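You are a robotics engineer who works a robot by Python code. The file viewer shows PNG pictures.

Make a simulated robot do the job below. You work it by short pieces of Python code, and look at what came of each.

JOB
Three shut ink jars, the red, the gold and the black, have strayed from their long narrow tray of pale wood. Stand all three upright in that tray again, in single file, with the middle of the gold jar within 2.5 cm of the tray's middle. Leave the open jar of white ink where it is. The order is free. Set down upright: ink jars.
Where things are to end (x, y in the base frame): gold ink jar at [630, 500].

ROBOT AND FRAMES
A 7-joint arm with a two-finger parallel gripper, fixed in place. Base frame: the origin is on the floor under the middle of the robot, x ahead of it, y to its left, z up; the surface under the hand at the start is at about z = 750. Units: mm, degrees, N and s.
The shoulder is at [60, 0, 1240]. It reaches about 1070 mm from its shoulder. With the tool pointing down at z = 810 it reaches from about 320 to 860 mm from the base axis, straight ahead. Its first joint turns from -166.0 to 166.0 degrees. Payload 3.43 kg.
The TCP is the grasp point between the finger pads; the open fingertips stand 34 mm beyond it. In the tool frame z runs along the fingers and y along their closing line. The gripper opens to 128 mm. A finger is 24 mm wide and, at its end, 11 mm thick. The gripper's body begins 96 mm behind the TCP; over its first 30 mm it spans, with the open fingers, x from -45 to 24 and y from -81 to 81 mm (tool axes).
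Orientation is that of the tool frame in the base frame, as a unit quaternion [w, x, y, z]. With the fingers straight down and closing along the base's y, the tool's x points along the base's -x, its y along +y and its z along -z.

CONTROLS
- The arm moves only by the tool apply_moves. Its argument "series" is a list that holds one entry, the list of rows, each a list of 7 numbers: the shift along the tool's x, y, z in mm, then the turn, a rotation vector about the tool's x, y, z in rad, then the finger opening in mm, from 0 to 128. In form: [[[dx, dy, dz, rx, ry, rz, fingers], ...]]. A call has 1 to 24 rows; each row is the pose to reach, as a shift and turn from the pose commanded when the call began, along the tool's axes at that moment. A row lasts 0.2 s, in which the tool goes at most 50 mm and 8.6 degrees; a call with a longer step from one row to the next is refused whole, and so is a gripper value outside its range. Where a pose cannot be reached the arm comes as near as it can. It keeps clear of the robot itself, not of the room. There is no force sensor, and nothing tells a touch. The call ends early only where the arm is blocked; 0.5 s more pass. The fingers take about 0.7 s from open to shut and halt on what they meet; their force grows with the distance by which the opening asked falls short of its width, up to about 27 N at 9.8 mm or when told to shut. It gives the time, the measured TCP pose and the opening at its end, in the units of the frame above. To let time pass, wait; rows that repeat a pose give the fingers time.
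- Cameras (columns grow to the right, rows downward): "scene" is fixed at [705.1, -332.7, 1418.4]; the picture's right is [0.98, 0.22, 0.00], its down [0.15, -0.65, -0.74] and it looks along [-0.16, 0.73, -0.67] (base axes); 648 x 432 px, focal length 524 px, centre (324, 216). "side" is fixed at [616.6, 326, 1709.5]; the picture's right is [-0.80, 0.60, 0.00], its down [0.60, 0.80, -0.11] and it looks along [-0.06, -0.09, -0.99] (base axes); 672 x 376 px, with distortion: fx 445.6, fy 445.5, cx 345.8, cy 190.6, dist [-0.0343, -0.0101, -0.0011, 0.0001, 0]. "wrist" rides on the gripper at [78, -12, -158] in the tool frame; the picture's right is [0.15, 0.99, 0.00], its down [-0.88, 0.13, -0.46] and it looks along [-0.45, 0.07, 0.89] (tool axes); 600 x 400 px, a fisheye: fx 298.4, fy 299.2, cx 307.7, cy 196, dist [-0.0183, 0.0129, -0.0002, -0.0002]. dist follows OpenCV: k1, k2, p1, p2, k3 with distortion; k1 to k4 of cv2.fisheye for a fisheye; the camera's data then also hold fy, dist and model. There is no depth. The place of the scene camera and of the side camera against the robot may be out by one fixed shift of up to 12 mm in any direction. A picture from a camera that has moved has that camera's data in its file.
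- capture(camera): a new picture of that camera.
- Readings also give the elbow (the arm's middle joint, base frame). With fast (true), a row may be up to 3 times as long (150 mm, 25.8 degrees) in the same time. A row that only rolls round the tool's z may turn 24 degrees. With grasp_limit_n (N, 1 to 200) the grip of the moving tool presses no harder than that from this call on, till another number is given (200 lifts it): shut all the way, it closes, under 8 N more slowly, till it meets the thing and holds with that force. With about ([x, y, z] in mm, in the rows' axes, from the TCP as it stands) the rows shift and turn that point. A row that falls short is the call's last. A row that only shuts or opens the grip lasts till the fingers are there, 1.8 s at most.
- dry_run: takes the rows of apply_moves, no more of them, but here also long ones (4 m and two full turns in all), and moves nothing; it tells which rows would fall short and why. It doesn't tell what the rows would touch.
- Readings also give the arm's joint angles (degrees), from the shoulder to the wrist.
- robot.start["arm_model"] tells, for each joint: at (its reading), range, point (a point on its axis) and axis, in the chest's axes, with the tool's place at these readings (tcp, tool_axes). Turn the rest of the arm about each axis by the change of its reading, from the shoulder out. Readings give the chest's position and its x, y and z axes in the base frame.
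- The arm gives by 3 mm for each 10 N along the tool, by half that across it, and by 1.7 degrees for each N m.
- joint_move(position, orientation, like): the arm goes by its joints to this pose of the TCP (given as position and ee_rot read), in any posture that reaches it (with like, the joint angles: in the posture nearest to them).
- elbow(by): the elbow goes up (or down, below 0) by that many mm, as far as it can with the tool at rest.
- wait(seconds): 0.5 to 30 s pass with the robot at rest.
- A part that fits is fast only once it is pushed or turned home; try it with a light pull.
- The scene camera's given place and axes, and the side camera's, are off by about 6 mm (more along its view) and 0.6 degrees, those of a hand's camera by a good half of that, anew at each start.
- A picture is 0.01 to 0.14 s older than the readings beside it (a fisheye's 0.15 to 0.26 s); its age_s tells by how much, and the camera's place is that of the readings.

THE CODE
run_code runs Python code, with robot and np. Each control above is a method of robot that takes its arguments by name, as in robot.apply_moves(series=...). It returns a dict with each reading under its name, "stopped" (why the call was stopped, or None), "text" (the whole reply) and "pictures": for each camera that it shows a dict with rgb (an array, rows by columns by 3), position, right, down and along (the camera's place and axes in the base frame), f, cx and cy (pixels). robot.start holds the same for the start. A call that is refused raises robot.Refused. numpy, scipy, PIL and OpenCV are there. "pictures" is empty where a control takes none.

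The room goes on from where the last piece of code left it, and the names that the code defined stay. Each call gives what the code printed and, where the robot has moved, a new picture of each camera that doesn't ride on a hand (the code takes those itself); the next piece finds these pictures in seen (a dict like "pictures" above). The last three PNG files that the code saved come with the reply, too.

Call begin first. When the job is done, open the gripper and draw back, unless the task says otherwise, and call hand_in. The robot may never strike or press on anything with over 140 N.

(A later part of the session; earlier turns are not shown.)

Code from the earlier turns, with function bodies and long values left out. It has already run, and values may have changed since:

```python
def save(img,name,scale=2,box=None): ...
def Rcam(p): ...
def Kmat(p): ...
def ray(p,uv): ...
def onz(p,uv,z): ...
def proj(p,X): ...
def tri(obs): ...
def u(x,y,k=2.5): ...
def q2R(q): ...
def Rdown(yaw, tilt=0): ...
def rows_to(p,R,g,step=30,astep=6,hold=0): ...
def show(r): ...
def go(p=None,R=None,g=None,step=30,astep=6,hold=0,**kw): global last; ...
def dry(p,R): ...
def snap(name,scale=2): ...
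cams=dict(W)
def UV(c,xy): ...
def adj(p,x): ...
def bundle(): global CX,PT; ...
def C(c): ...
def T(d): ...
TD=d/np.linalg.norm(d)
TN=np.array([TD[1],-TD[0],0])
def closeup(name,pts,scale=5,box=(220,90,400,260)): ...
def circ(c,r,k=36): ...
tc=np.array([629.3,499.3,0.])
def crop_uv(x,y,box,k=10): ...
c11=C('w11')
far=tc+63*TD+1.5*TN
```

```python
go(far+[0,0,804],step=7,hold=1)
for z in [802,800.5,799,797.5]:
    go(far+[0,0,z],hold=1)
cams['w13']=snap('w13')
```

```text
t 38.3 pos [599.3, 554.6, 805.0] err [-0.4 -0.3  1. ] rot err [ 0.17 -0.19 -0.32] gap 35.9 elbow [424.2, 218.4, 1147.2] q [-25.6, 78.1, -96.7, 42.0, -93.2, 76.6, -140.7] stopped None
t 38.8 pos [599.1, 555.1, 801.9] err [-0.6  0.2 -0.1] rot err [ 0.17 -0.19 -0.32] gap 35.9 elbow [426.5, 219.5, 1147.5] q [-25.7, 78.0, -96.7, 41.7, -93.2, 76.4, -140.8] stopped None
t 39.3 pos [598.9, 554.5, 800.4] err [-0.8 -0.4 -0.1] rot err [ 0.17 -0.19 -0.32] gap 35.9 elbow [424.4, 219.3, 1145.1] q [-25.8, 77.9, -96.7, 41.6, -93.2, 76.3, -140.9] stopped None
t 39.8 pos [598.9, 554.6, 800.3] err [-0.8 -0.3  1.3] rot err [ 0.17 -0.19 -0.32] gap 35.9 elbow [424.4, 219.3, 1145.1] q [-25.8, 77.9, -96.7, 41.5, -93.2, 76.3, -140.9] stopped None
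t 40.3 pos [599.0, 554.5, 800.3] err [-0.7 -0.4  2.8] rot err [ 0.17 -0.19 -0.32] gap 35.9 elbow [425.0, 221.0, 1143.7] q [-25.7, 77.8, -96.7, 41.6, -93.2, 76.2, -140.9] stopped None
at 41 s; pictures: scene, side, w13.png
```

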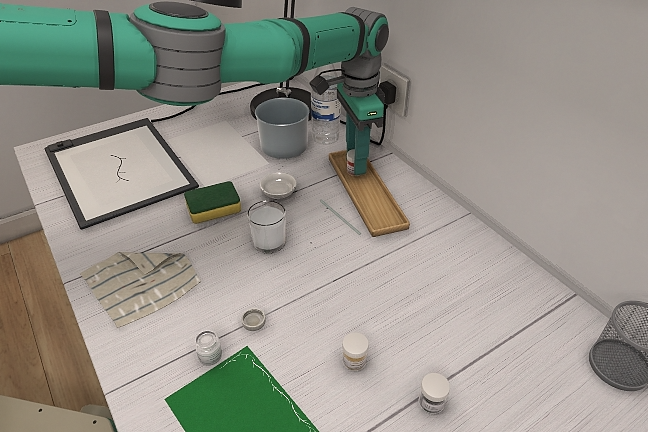

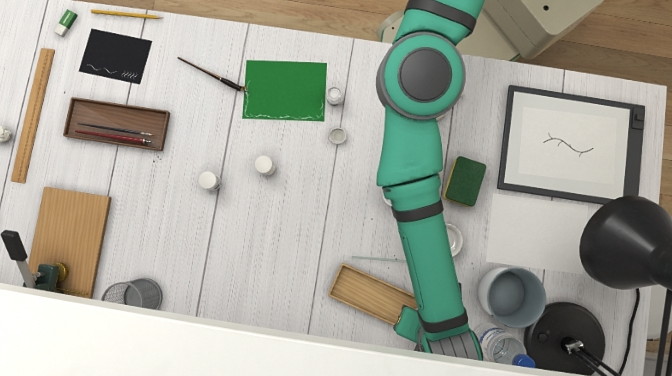

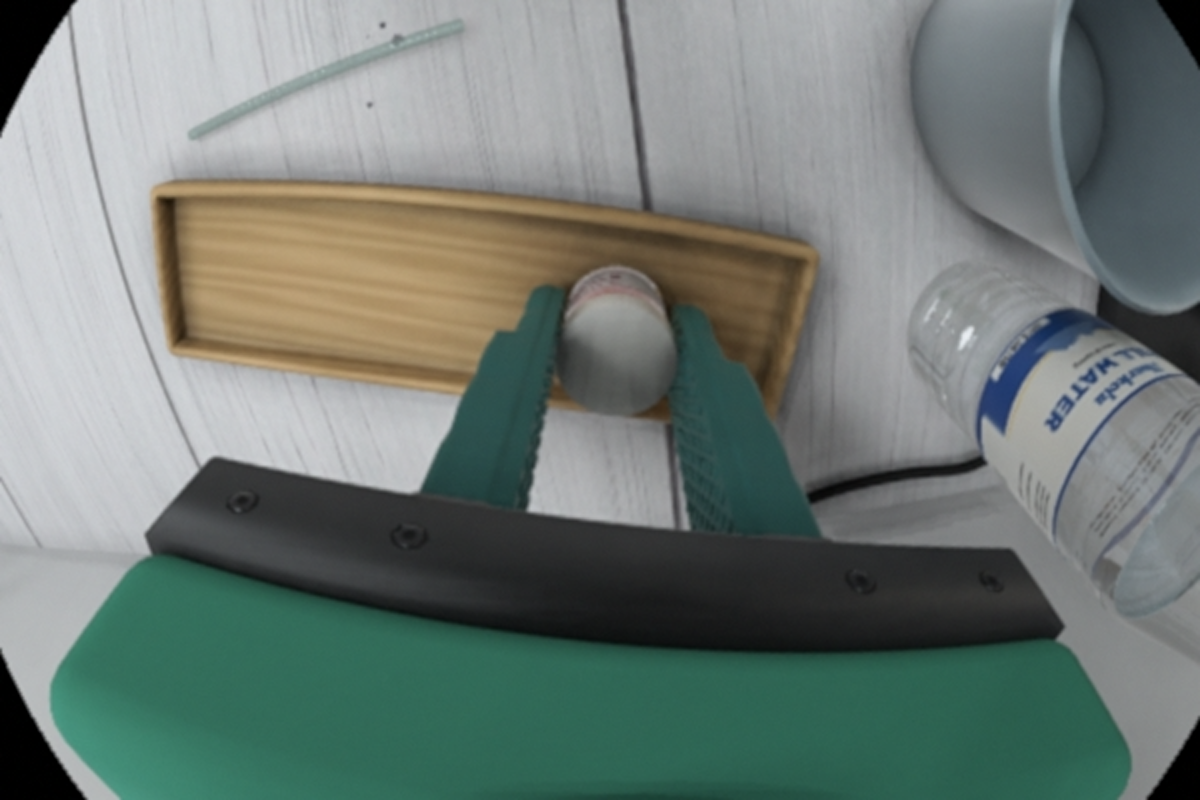

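```python
go(far+[0,0,799.5],hold=1)
go(g=44,hold=2)
go(g=56,hold=1)
go(far+[0,0,870],step=12)
cams['w14']=snap('w14')
go([640,400,880],step=25)
dry([671.4,105.9,870],Rdown(15))
go([671.4,105.9,870],Rdown(15),g=70)
go([671.4,105.9,845],step=12)
cams['w15']=snap('w15')
closeup('w15',[circ(PT['gold'],18.3),circ([*PT['gold'][:2],750],18)])
```

```text
t 41.3 pos [599.1, 554.2, 800.3] err [-0.6 -0.7  0.8] rot err [ 0.31 -0.27 -0.32] gap 35.9 elbow [425.8, 219.4, 1147.3] q [-25.6, 77.9, -96.7, 41.8, -93.2, 76.2, -140.8] stopped None
t 42.3 pos [600.0, 554.4, 799.8] err [ 0.3 -0.5  0.3] rot err [-0.41 -0.23 -0.21] gap 43.8 elbow [426.9, 224.2, 1144.6] q [-26.2, 77.8, -96.9, 40.9, -93.2, 76.5, -141.1] stopped None
t 43.1 pos [599.9, 554.5, 799.6] err [ 0.2 -0.4  0.1] rot err [-0.41 -0.23 -0.21] gap 55.9 elbow [423.1, 222.0, 1144.9] q [-26.2, 77.8, -96.9, 40.9, -93.2, 76.4, -141.1] stopped None
t 45.1 pos [600.9, 553.6, 869.3] err [ 1.2 -1.3 -0.7] rot err [-0.41 -0.23 -0.21] gap 55.9 elbow [440.9, 206.5, 1184.3] q [-23.2, 82.9, -95.8, 47.8, -91.7, 81.1, -137.8] stopped None
t 47.9 pos [640.1, 399.4, 878.9] err [ 0.1 -0.6 -1.1] rot err [-0.41 -0.23 -0.21] gap 55.9 elbow [490.2, 44.4, 1187.9] q [-0.9, 84.1, -97.0, 71.8, -93.8, 81.6, -136.0] stopped None
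every row is in reach
t 50.7 pos [671.4, 105.4, 869.9] err [ 0.  -0.5 -0.1] rot err [ 0.    0.   -0.05] gap 69.9 elbow [446.6, -200.3, 1189.5] q [32.8, 84.6, -100.1, 91.3, -95.7, 80.0, -135.6] stopped None
t 51.9 pos [672.9, 105.9, 846.1] err [1.5 0.  1.1] rot err [ 0.    0.   -0.05] gap 69.9 elbow [448.4, -197.6, 1177.2] q [32.4, 83.0, -101.7, 90.1, -97.2, 78.4, -135.9] stopped None
at 52 s; pictures: scene, side, w14.png, w15.png, w15c.png
```

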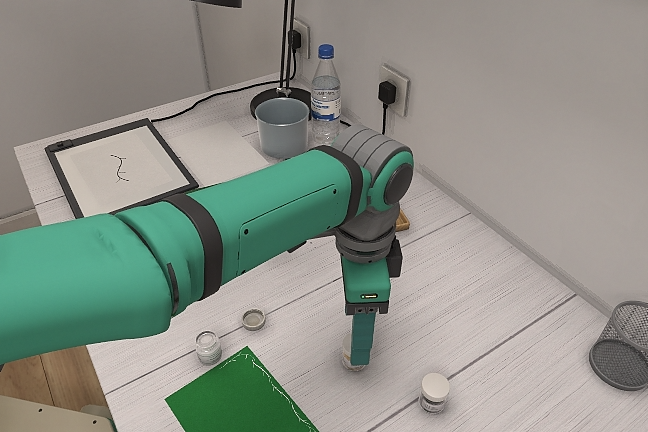

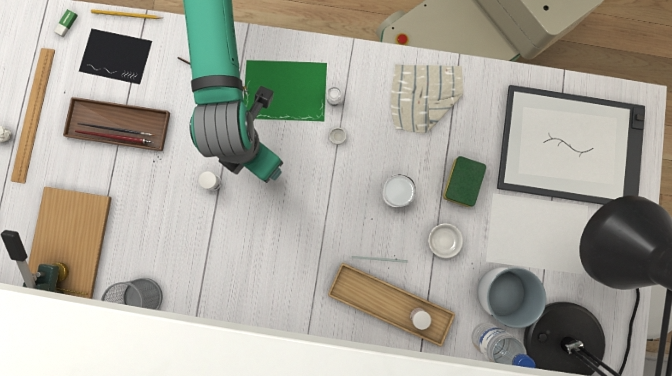

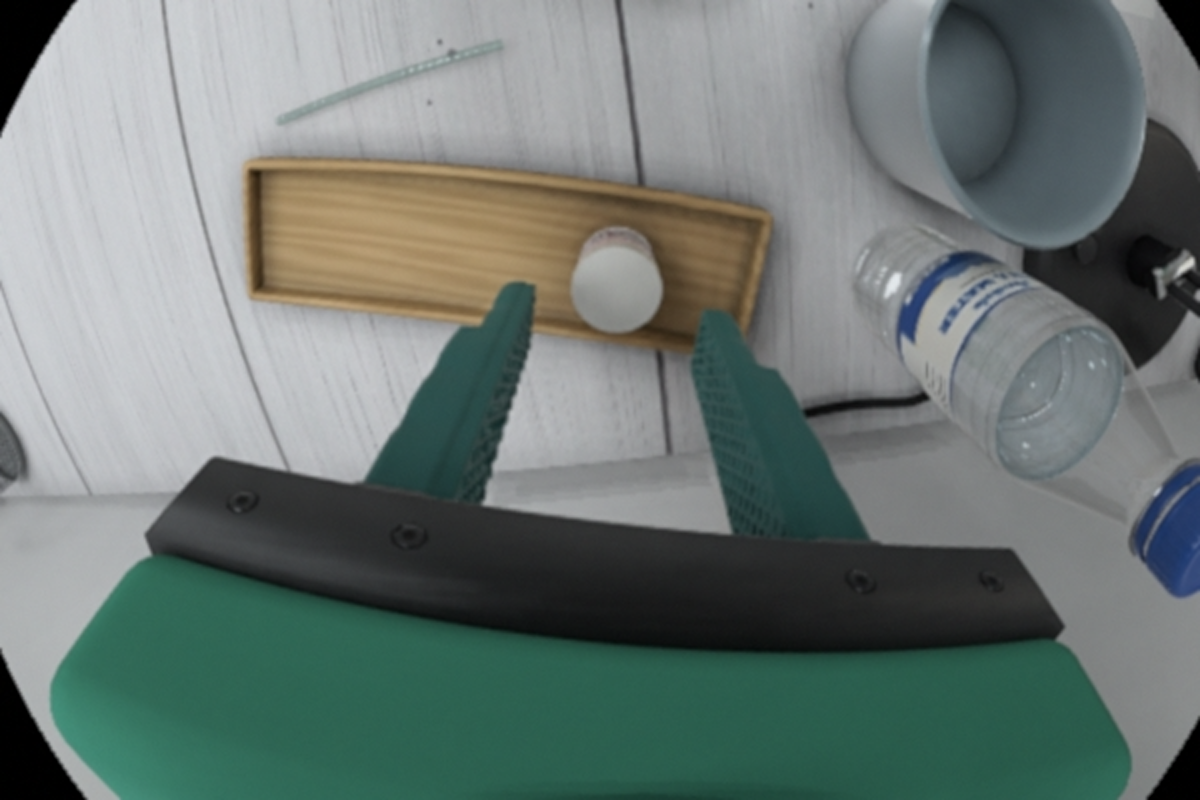

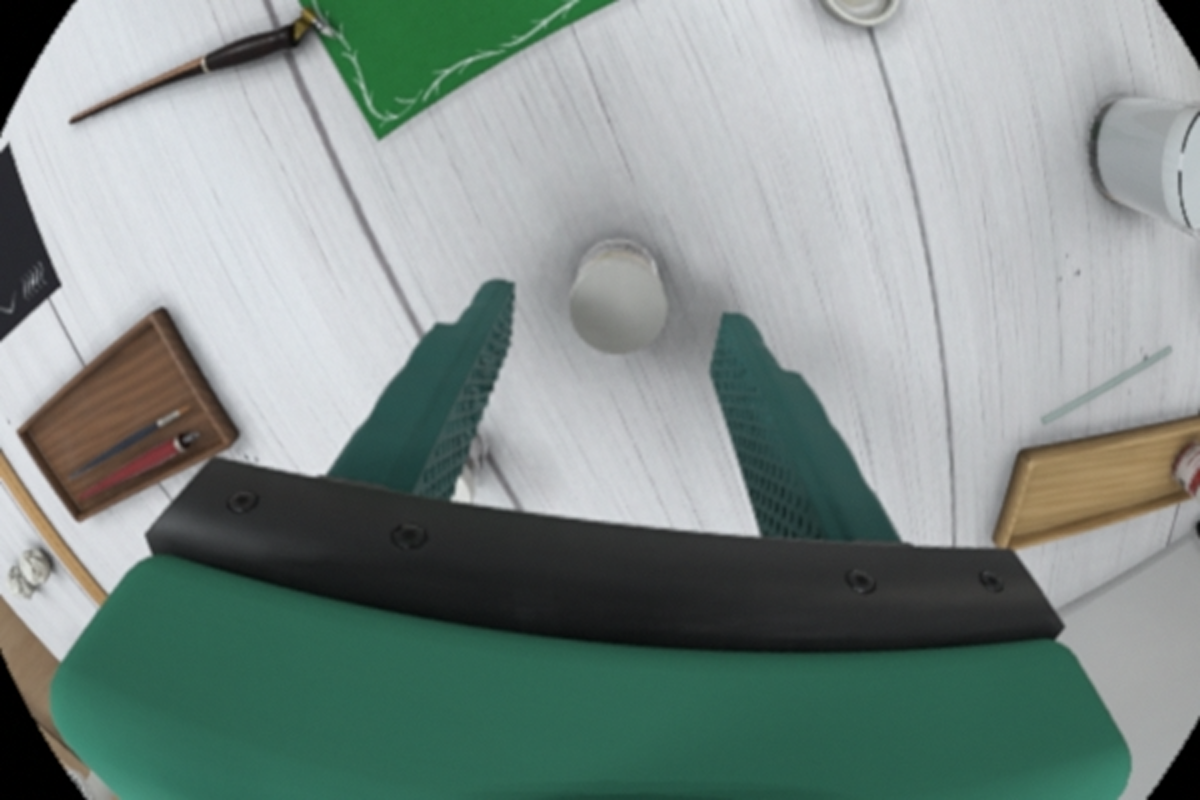

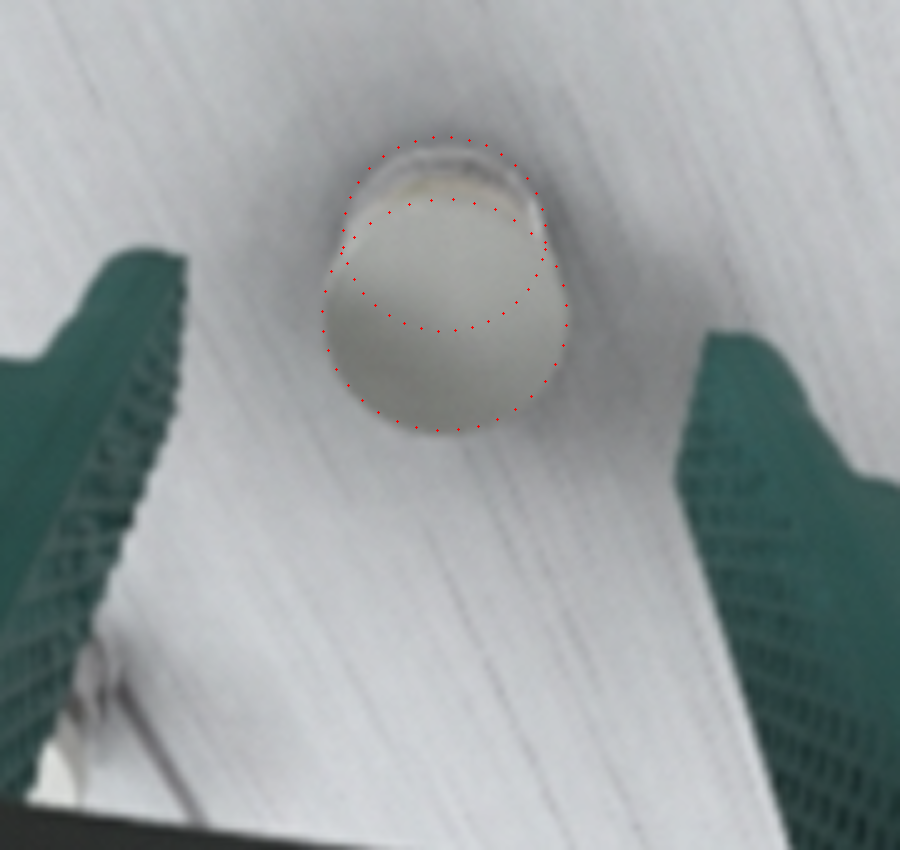

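```python
c=C('w15'); Rt=q2R(last['ee_rot']); Pt=np.array(last['position'])
for nm,px in [('Ltip in',(514,283)),('Ltip out',(484,283)),('Lstep in',(457,322)),('Lstep out',(435,325)),('L up',(403,368)),('L top',(330,474)),('Rtip in',(724,314)),('Rtip out',(752,322)),('Rstep in',(781,369)),('Rstep out',(803,376)),('R top',(898,541))]:
    o,dd=ray(c,u(*px,2)); o=Rt.T@(o-Pt); dd=Rt.T@dd; print(nm,(o+dd*(12-o[0])/dd[0]).round(1))
go([671.0,105.7,799],step=12,hold=1)
r=go(g=0,grasp_limit_n=15,hold=2)
cams['w16']=snap('w16')
r=robot.wait(seconds=0.5); show(r); grasp_gold=r
```

```text
Ltip in [ 12.  -36.4  31.2]
Ltip out [ 12.  -45.9  27.4]
Lstep in [ 12. -46.  -9.]
Lstep out [ 12.  -51.2 -13. ]
L up [ 12.  -51.3 -40.2]
L top [ 12.  -51.3 -82.6]
Rtip in [12.  35.4 30.7]
Rtip out [12.  44.8 27.1]
Rstep in [12.  45.6 -9.8]
Rstep out [ 12.   51.7 -12.4]
R top [ 12.   51.7 -82.6]
t 53.9 pos [670.8, 104.8, 798.9] err [-0.2 -0.9 -0.1] rot err [ 0.    0.   -0.05] gap 69.9 elbow [442.0, -190.1, 1157.0] q [31.7, 79.9, -104.4, 87.5, -99.8, 75.3, -136.6] stopped None
t 56.1 pos [670.5, 105.0, 799.0] err [-0.5 -0.7  0. ] rot err [ 0.11  0.01 -0.05] gap 35.6 elbow [442.0, -190.1, 1157.0] q [31.7, 79.9, -104.4, 87.6, -99.8, 75.3, -136.6] stopped None
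t 57.1 pos [670.5, 105.0, 799.0] err [-0.5 -0.7  0. ] rot err [ 0.11  0.01 -0.05] gap 35.6 elbow [442.0, -190.1, 1157.0] q [31.7, 79.9, -104.4, 87.6, -99.8, 75.3, -136.6] stopped None
at 57 s; pictures: scene, side, w16.png
```

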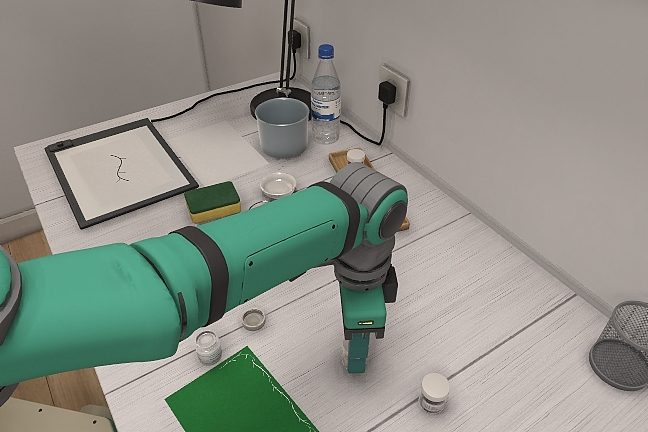

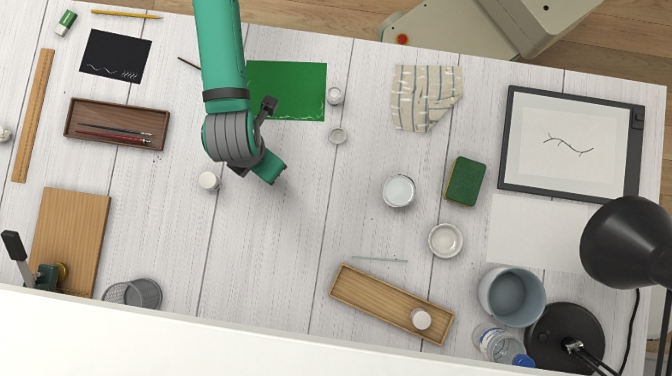

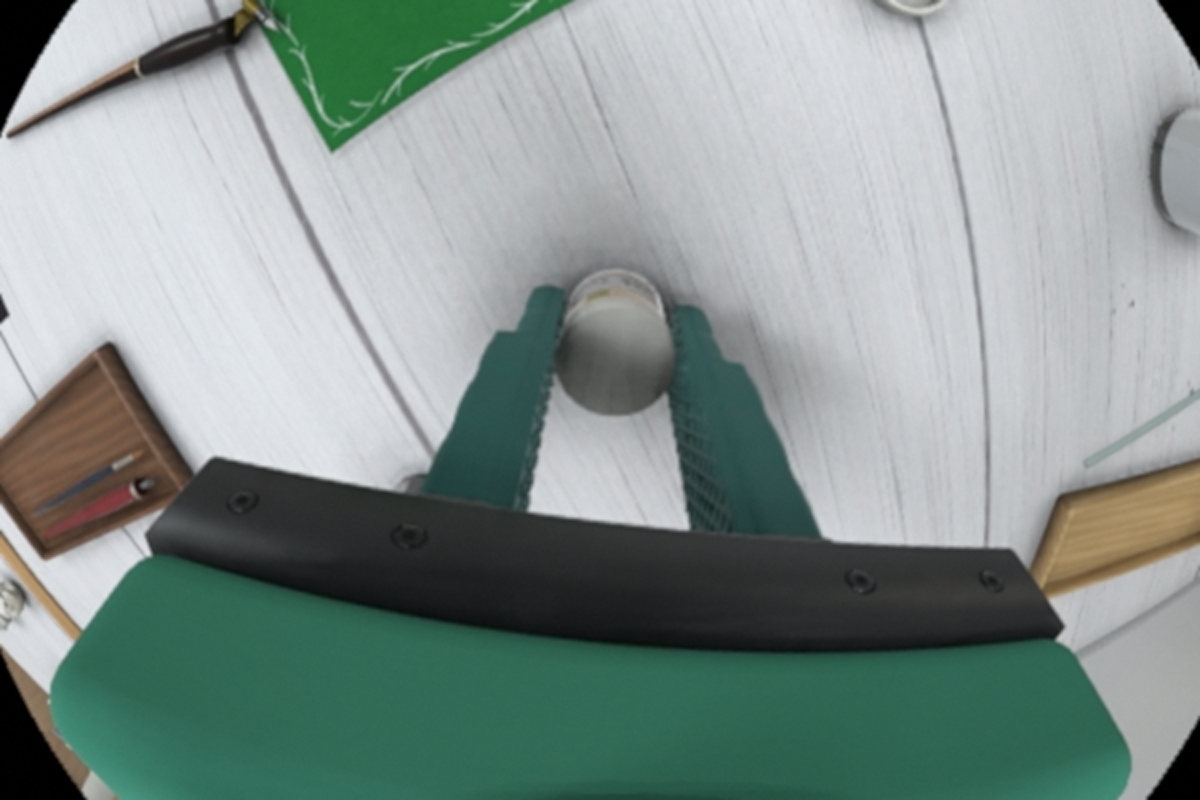

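```python
go([671.0,105.7,875],step=15)
mid=tc+np.array([0.2,0.0,0])
dry(mid+[0,0,875],Rdown(29.5))
go(mid+[0,0,875],Rdown(29.5),step=28)
go(mid+[0,0,842],step=10)
cams['w17']=snap('w17')
c=C('w17')
print('red top',onz(C('w14'),u(617,288,2),799))
```

```text
t 59.0 pos [674.1, 104.0, 875.3] err [ 3.1 -1.7  0.3] rot err [ 0.13 -0.1  -0.05] gap 35.6 elbow [447.7, -204.9, 1197.1] q [32.9, 85.0, -99.9, 91.5, -95.3, 80.2, -135.6] stopped None
every row is in reach
t 62.8 pos [630.5, 498.8, 874.3] err [ 1.  -0.5 -0.7] rot err [-0.05 -0.25 -0.21] gap 35.6 elbow [466.9, 151.5, 1183.6] q [-15.2, 83.4, -96.0, 55.1, -92.3, 81.1, -138.4] stopped None
t 64.4 pos [630.5, 500.4, 842.2] err [1.  1.1 0.2] rot err [-0.05 -0.25 -0.21] gap 35.6 elbow [461.7, 159.2, 1169.6] q [-16.1, 81.2, -97.0, 53.1, -93.2, 78.9, -139.3] stopped None
red top [599.56177302 554.31214776 799.        ]
at 65 s; pictures: scene, side, w17.png
```

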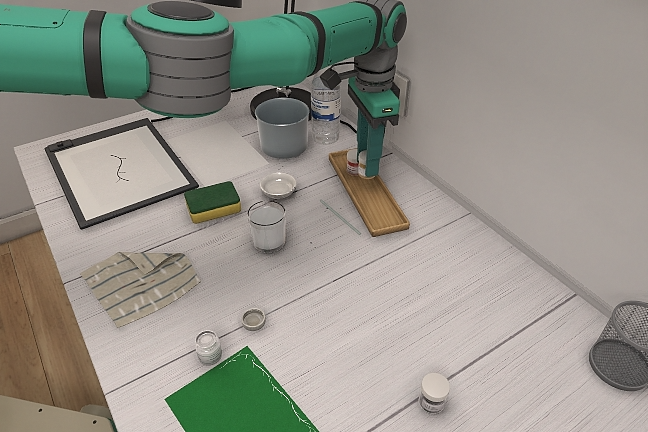

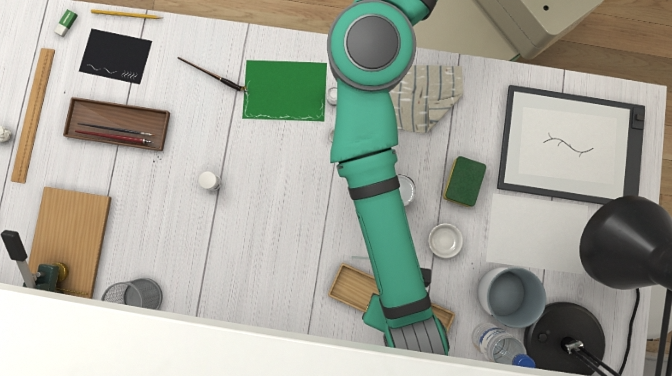

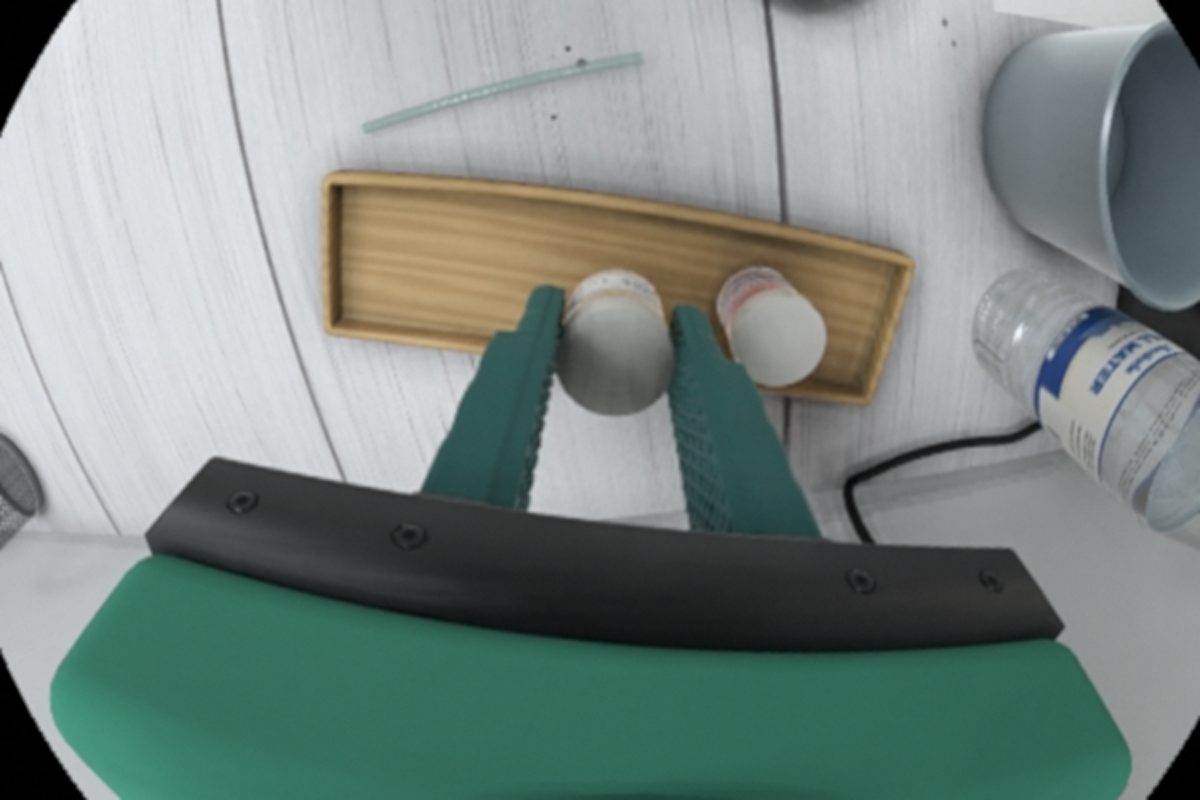

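```python
def setdown(xy,zc):
    go(xy+[0,0,zc+4],step=8,hold=1)
    z=zc+1.5
    while z>zc-4:
        r=go(xy+[0,0,z],hold=1)
        if z<zc and r['position'][2]-z>1.3: break
        z-=1.2
    return r['position'][2]
zt=setdown(mid,803.9); print(zt)
cams['w18']=snap('w18')
```

```text
t 66.6 pos [631.0, 498.8, 808.2] err [ 1.5 -0.5  0.3] rot err [ 0.08  0.14 -0.21] gap 35.6 elbow [452.6, 167.4, 1149.9] q [-17.6, 78.7, -97.7, 49.2, -93.6, 76.9, -141.4] stopped None
t 67.1 pos [630.7, 499.6, 805.9] err [1.2 0.3 0.5] rot err [ 0.05  0.25 -0.21] gap 35.6 elbow [455.1, 167.3, 1146.5] q [-17.7, 78.5, -97.7, 48.9, -93.6, 76.8, -141.5] stopped None
t 67.6 pos [630.4, 498.5, 805.1] err [ 0.9 -0.8  0.9] rot err [ 0.05  0.25 -0.21] gap 35.6 elbow [451.6, 168.5, 1145.7] q [-17.7, 78.4, -97.8, 48.8, -93.6, 76.7, -141.6] stopped None
t 68.2 pos [630.3, 498.6, 804.8] err [ 0.8 -0.7  1.8] rot err [-0.03  0.11 -0.21] gap 35.6 elbow [451.6, 168.5, 1145.7] q [-17.7, 78.4, -97.8, 48.8, -93.7, 76.6, -141.6] stopped None
804.8
at 69 s; pictures: scene, side, w18.png
```

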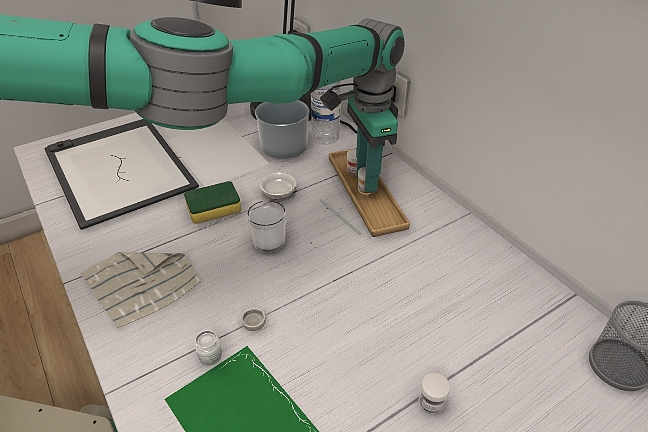

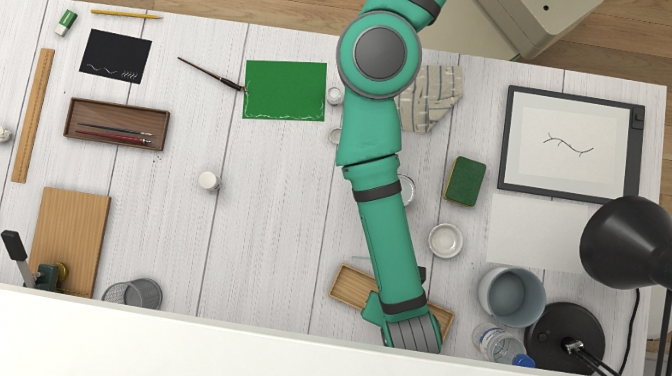

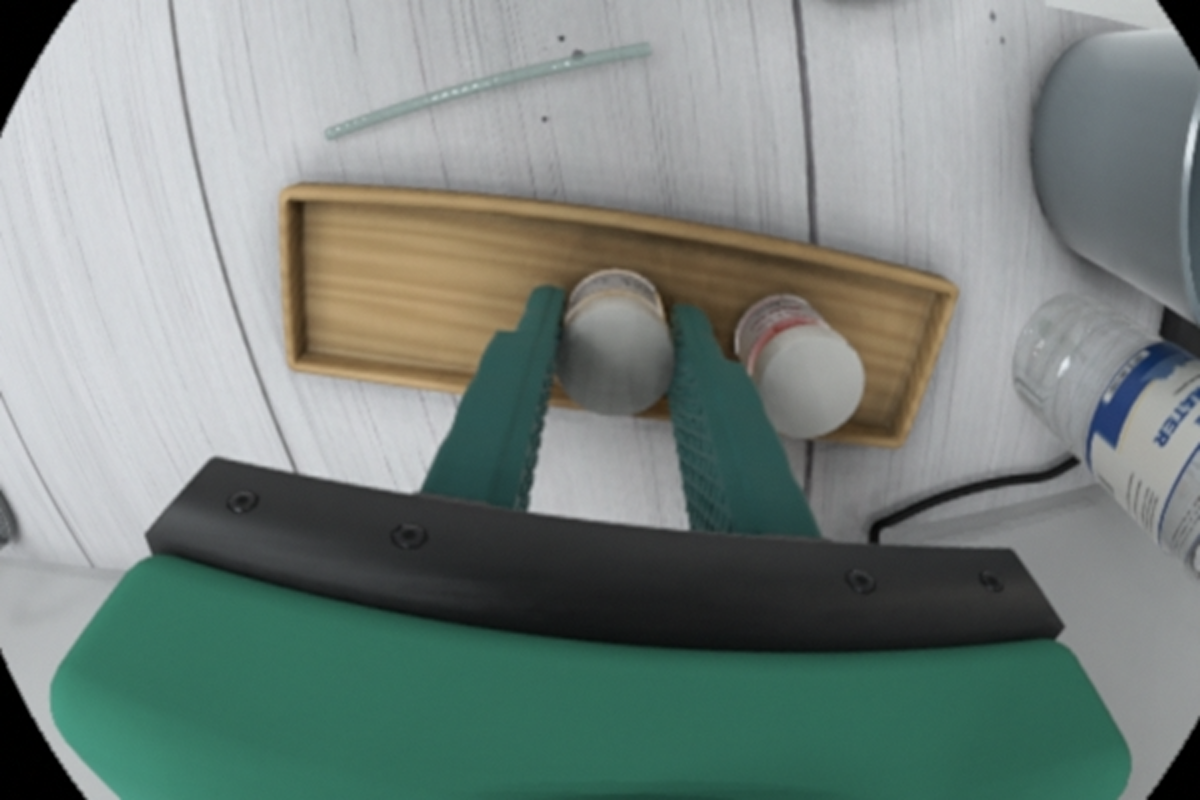

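```python
go(g=43,hold=2)
go(g=50,hold=1)
go(mid+[0,0,875],step=10)
cams['w19']=snap('w19')
go([680,340,880],Rdown(20),step=28)
dry([784.1,64.2,875],Rdown(5))
go([784.1,64.2,875],Rdown(5),g=70)
go([784.1,64.2,845],step=12)
cams['w20']=snap('w20')
closeup('w20',[circ([*PT['black'][:2],794],18.3),circ([*PT['black'][:2],750],18)])
```

```text
t 69.7 pos [631.0, 498.3, 801.9] err [ 1.5 -1.  -1.1] rot err [-0.03  0.11 -0.21] gap 42.8 elbow [449.6, 169.5, 1147.2] q [-17.8, 78.3, -97.8, 48.7, -93.7, 76.6, -141.6] stopped None
t 70.5 pos [630.9, 498.3, 803.0] err [ 1.4 -1.   0. ] rot err [-0.03  0.11 -0.21] gap 49.9 elbow [452.8, 170.6, 1146.5] q [-17.8, 78.4, -97.8, 48.8, -93.7, 76.6, -141.6] stopped None
t 72.8 pos [631.1, 499.0, 875.6] err [ 1.6 -0.3  0.6] rot err [-0.03  0.11 -0.21] gap 49.9 elbow [464.3, 153.5, 1185.0] q [-15.4, 83.0, -95.1, 54.5, -92.7, 81.9, -138.9] stopped None
t 75.4 pos [680.3, 337.5, 880.5] err [ 0.3 -2.5  0.5] rot err [0.32 0.17 0.15] gap 49.9 elbow [494.5, 4.0, 1190.7] q [4.9, 84.2, -97.0, 71.2, -93.2, 81.3, -133.4] stopped None
every row is in reach
t 78.1 pos [784.0, 63.1, 874.2] err [-0.1 -1.1 -0.8] rot err [0.22 0.24 0.16] gap 69.6 elbow [466.7, -149.2, 1186.4] q [25.3, 84.0, -97.5, 64.3, -91.9, 80.8, -145.7] stopped None
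t 79.5 pos [784.3, 63.7, 844.0] err [ 0.2 -0.5 -1. ] rot err [0.22 0.24 0.16] gap 69.6 elbow [468.4, -143.5, 1169.3] q [24.6, 82.0, -98.6, 62.6, -93.0, 78.8, -146.3] stopped None
at 80 s; pictures: scene, side, w19.png, w20.png, w20c.png
```

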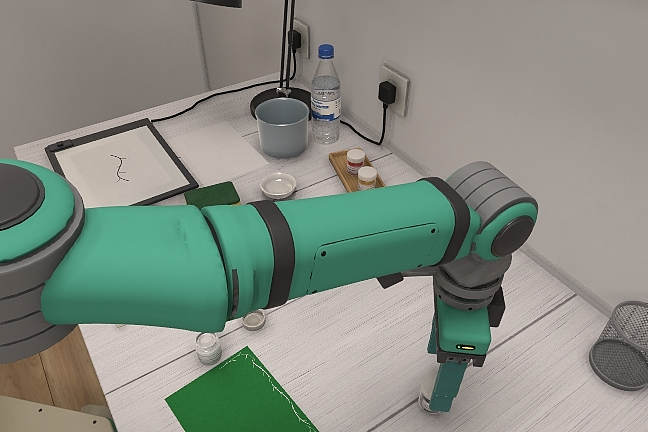

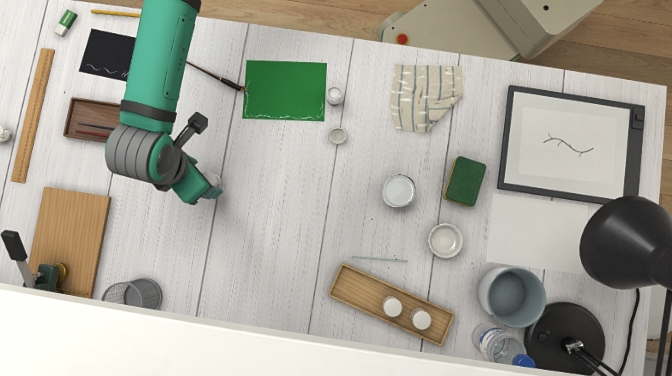

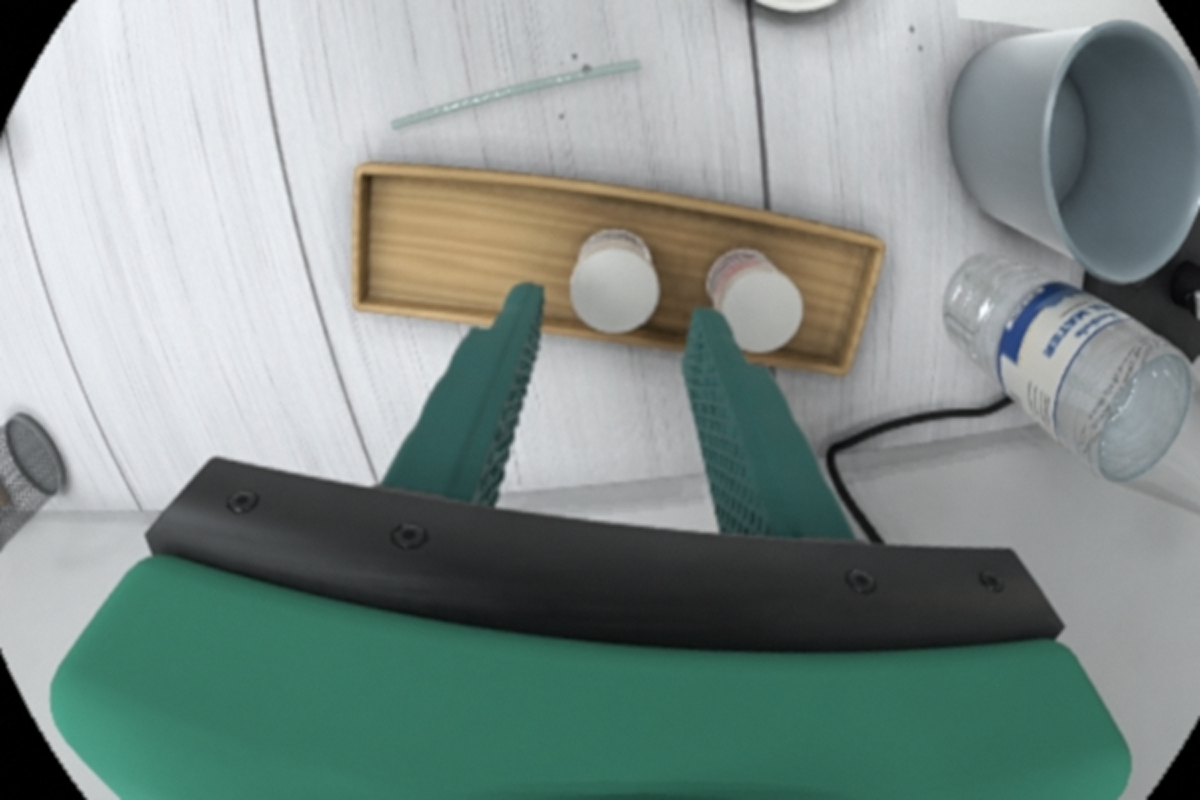

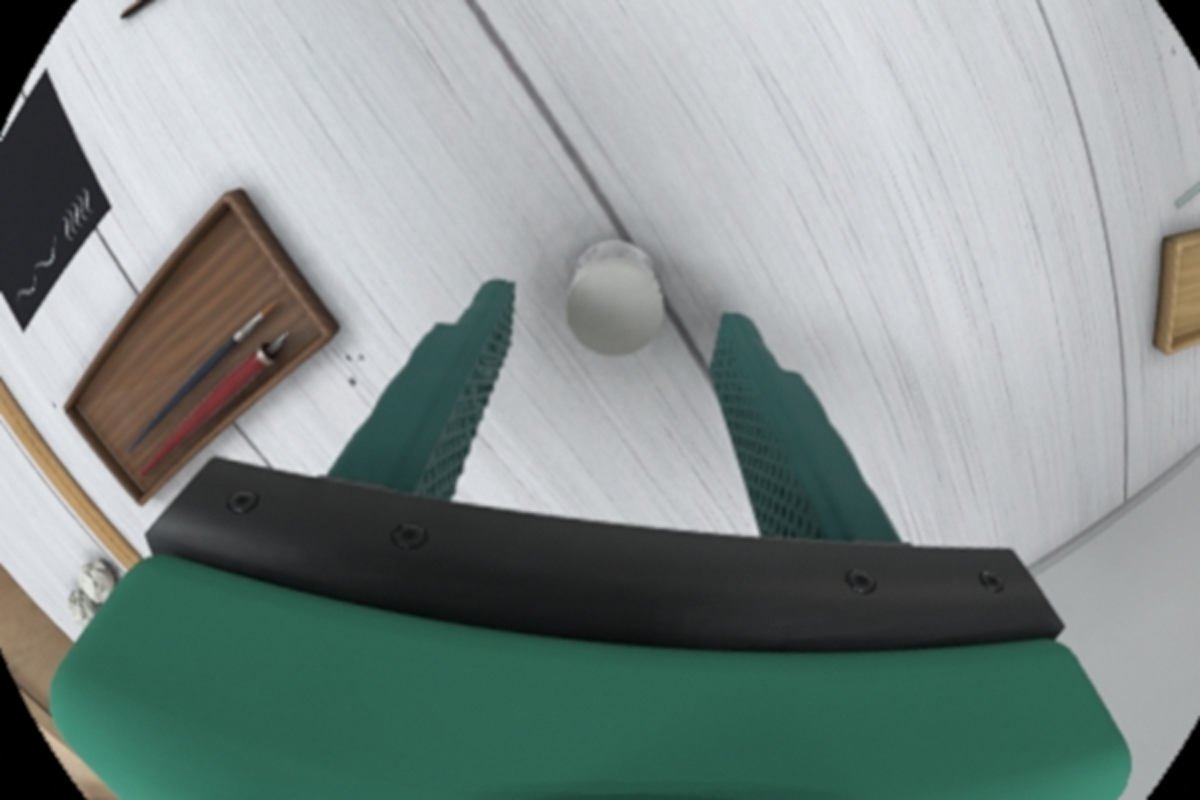

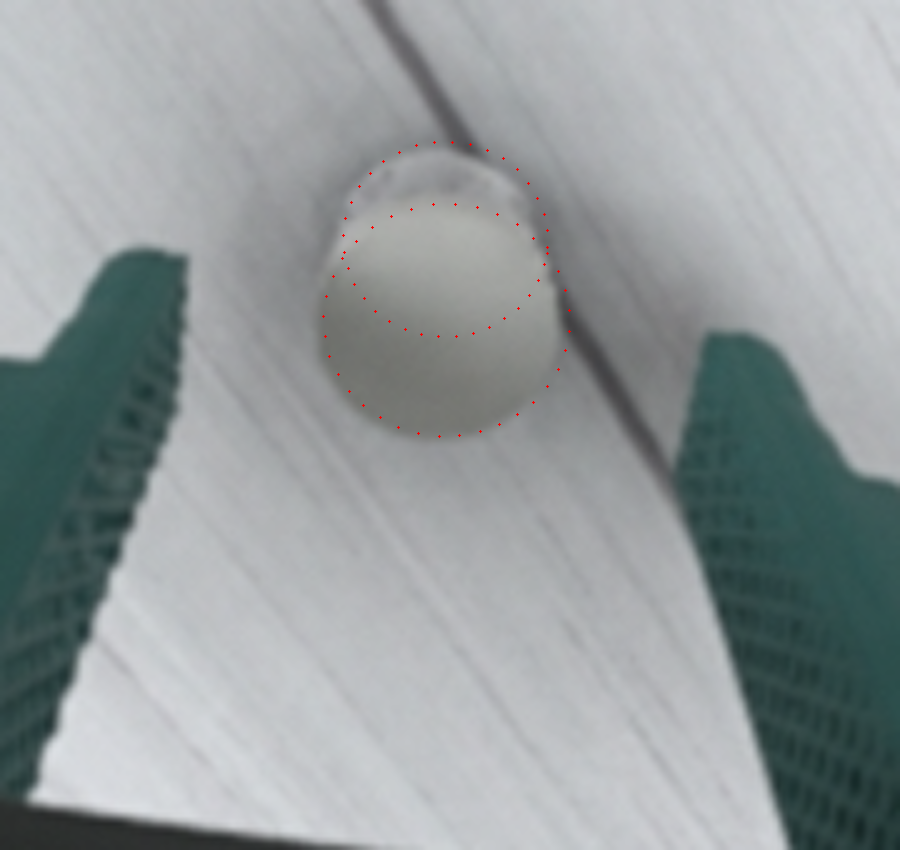

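```python
go([784.1,63.6,799],step=12,hold=1)
r=go(g=0,grasp_limit_n=15,hold=2)
r=robot.wait(seconds=0.5); show(r); grasp_black=r
assert 32<r['finger_gap']<39
cams['w21']=snap('w21')
go([784.1,63.6,875],step=15)
near=tc-63*TD
dry(near+[0,0,875],Rdown(29.5))
go(near+[0,0,875],Rdown(29.5),step=28)
go(near+[0,0,842],step=10)
cams['w22']=snap('w22')
```

```text
t 81.4 pos [785.4, 64.0, 799.8] err [1.3 0.4 0.8] rot err [0.22 0.24 0.16] gap 69.6 elbow [464.7, -130.6, 1146.3] q [23.3, 78.8, -100.1, 59.2, -94.3, 75.8, -147.9] stopped None
t 83.8 pos [785.2, 64.0, 799.9] err [1.1 0.4 0.9] rot err [0.22 0.12 0.16] gap 35.9 elbow [464.7, -130.6, 1146.3] q [23.4, 78.8, -100.2, 59.3, -94.4, 75.8, -147.8] stopped None
t 84.3 pos [785.2, 64.0, 799.9] err [1.1 0.4 0.9] rot err [0.22 0.12 0.16] gap 35.9 elbow [464.7, -130.6, 1146.3] q [23.4, 78.8, -100.2, 59.3, -94.4, 75.8, -147.8] stopped None
t 86.8 pos [785.1, 62.2, 875.4] err [ 1.  -1.4  0.4] rot err [0.22 0.12 0.16] gap 35.9 elbow [466.5, -147.7, 1188.5] q [25.4, 83.8, -97.0, 64.4, -92.3, 81.1, -145.7] stopped None
every row is in reach
t 90.8 pos [660.3, 442.6, 876.1] err [ 0.1 -1.8  1.1] rot err [ 0.03 -0.11 -0.32] gap 35.9 elbow [475.6, 107.3, 1187.4] q [-8.7, 83.3, -95.8, 58.7, -92.8, 81.4, -141.4] stopped None
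t 92.3 pos [660.6, 443.7, 842.4] err [ 0.4 -0.7  0.4] rot err [ 0.03 -0.11 -0.32] gap 35.9 elbow [475.6, 111.4, 1170.9] q [-9.6, 81.0, -97.0, 56.5, -93.8, 79.2, -142.3] stopped None
at 93 s; pictures: scene, side, w21.png, w22.png
```

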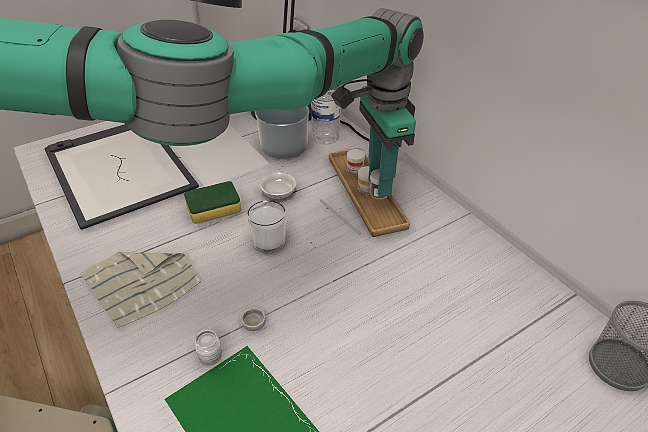

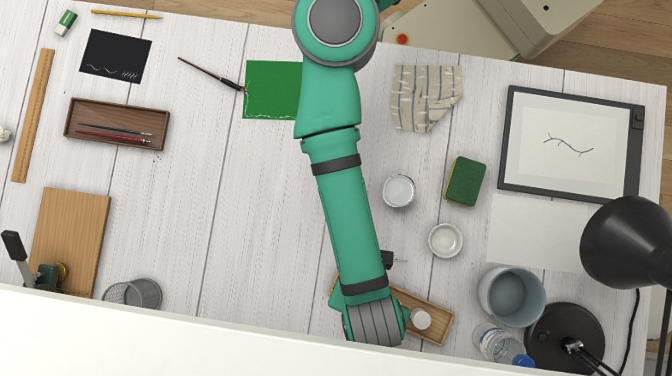

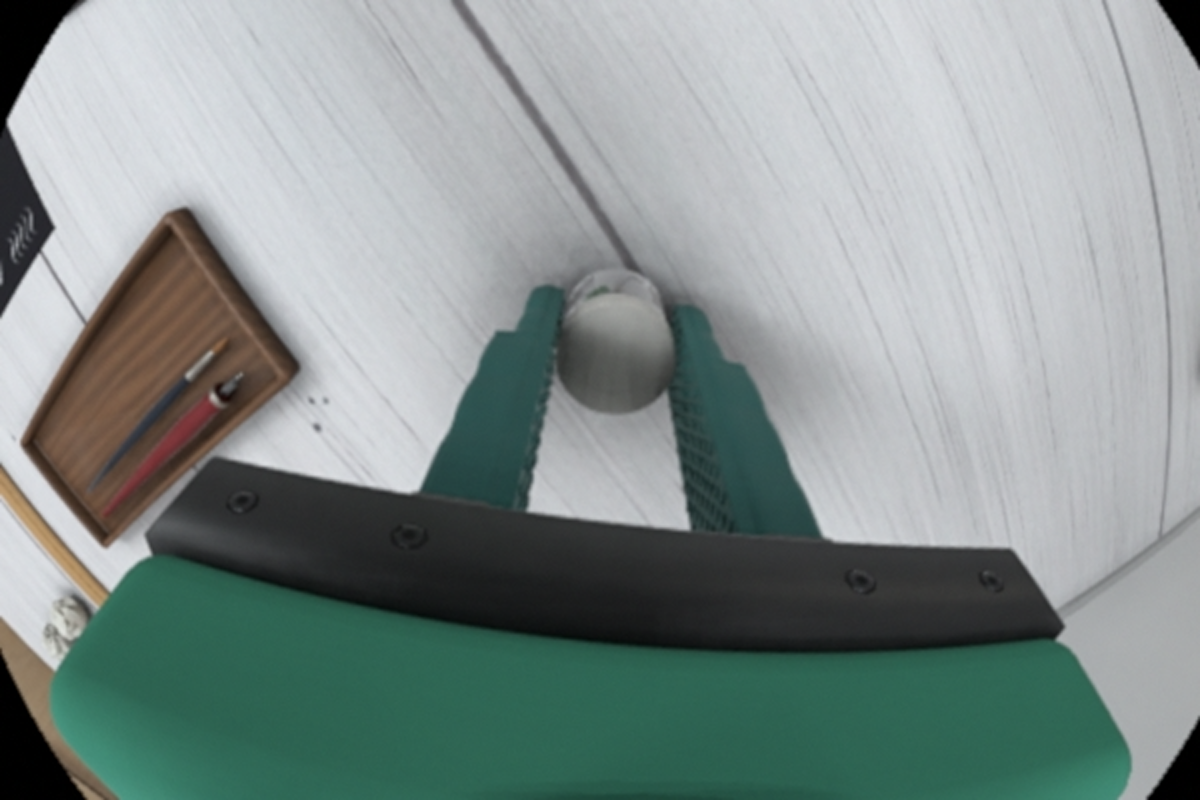

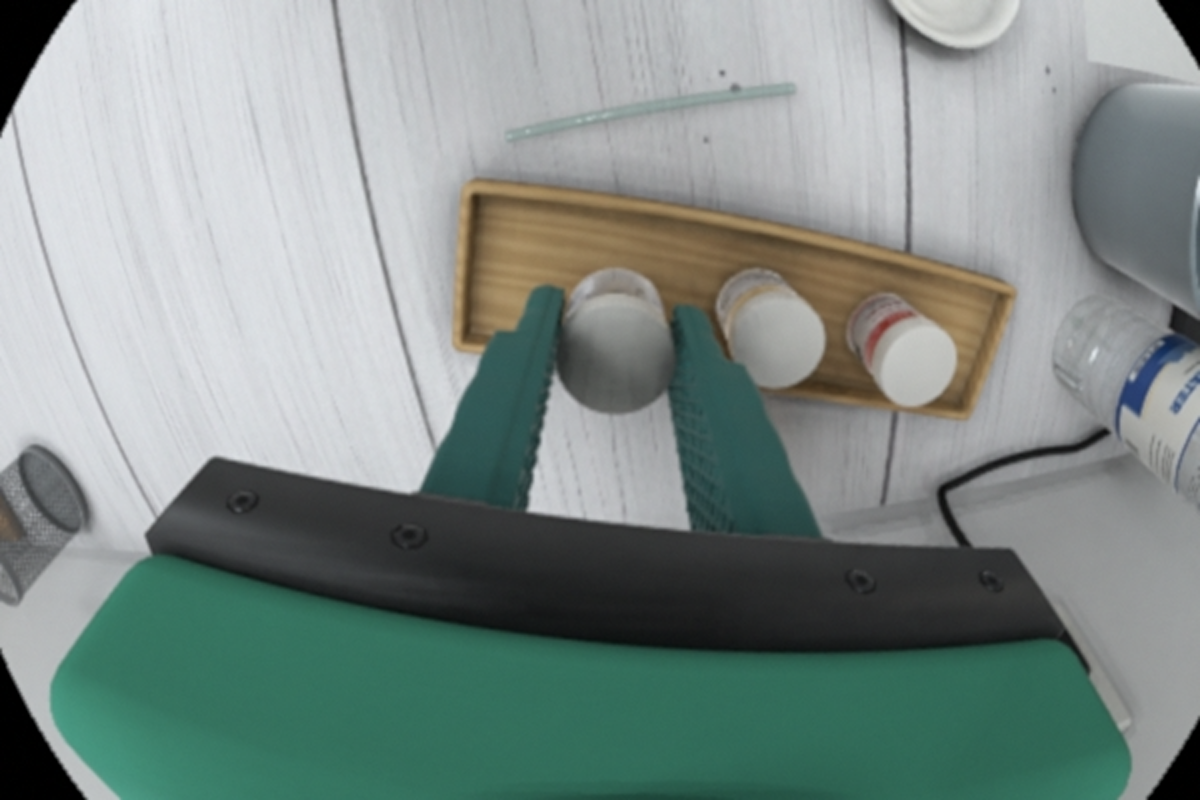

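```python
zt=setdown(near,805.0); print(zt)
cams['w23']=snap('w23')
```

```text
t 94.5 pos [661.0, 444.3, 808.6] err [ 0.8 -0.1 -0.4] rot err [ 0.03 -0.11 -0.32] gap 35.9 elbow [470.6, 117.6, 1152.6] q [-10.8, 78.7, -97.9, 53.7, -94.6, 76.9, -143.5] stopped None
t 95.0 pos [660.3, 444.4, 806.9] err [ 0.1 -0.   0.4] rot err [ 0.03 -0.11 -0.32] gap 35.9 elbow [471.0, 116.8, 1148.8] q [-10.9, 78.6, -97.9, 53.5, -94.7, 76.8, -143.6] stopped None
t 95.5 pos [661.6, 444.2, 805.6] err [ 1.4 -0.2  0.3] rot err [ 0.03 -0.11 -0.32] gap 35.9 elbow [472.0, 118.8, 1149.5] q [-10.7, 78.5, -98.0, 53.5, -94.8, 76.7, -143.7] stopped None
t 96.1 pos [662.2, 443.8, 803.9] err [ 2.  -0.6 -0.2] rot err [ 0.03 -0.11 -0.32] gap 35.9 elbow [472.0, 118.8, 1149.5] q [-10.8, 78.4, -98.0, 53.4, -94.8, 76.6, -143.7] stopped None
t 96.5 pos [662.3, 443.9, 803.8] err [ 2.1 -0.5  0.9] rot err [ 0.03 -0.11 -0.32] gap 35.9 elbow [468.2, 118.9, 1147.3] q [-10.9, 78.4, -98.0, 53.3, -94.7, 76.6, -143.8] stopped None
t 97.0 pos [662.3, 443.9, 803.8] err [ 2.1 -0.5  2.1] rot err [ 0.03 -0.11 -0.32] gap 35.9 elbow [469.5, 116.8, 1145.7] q [-10.9, 78.4, -98.0, 53.2, -94.7, 76.7, -143.8] stopped None
803.8
at 98 s; pictures: scene, side, w23.png
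```

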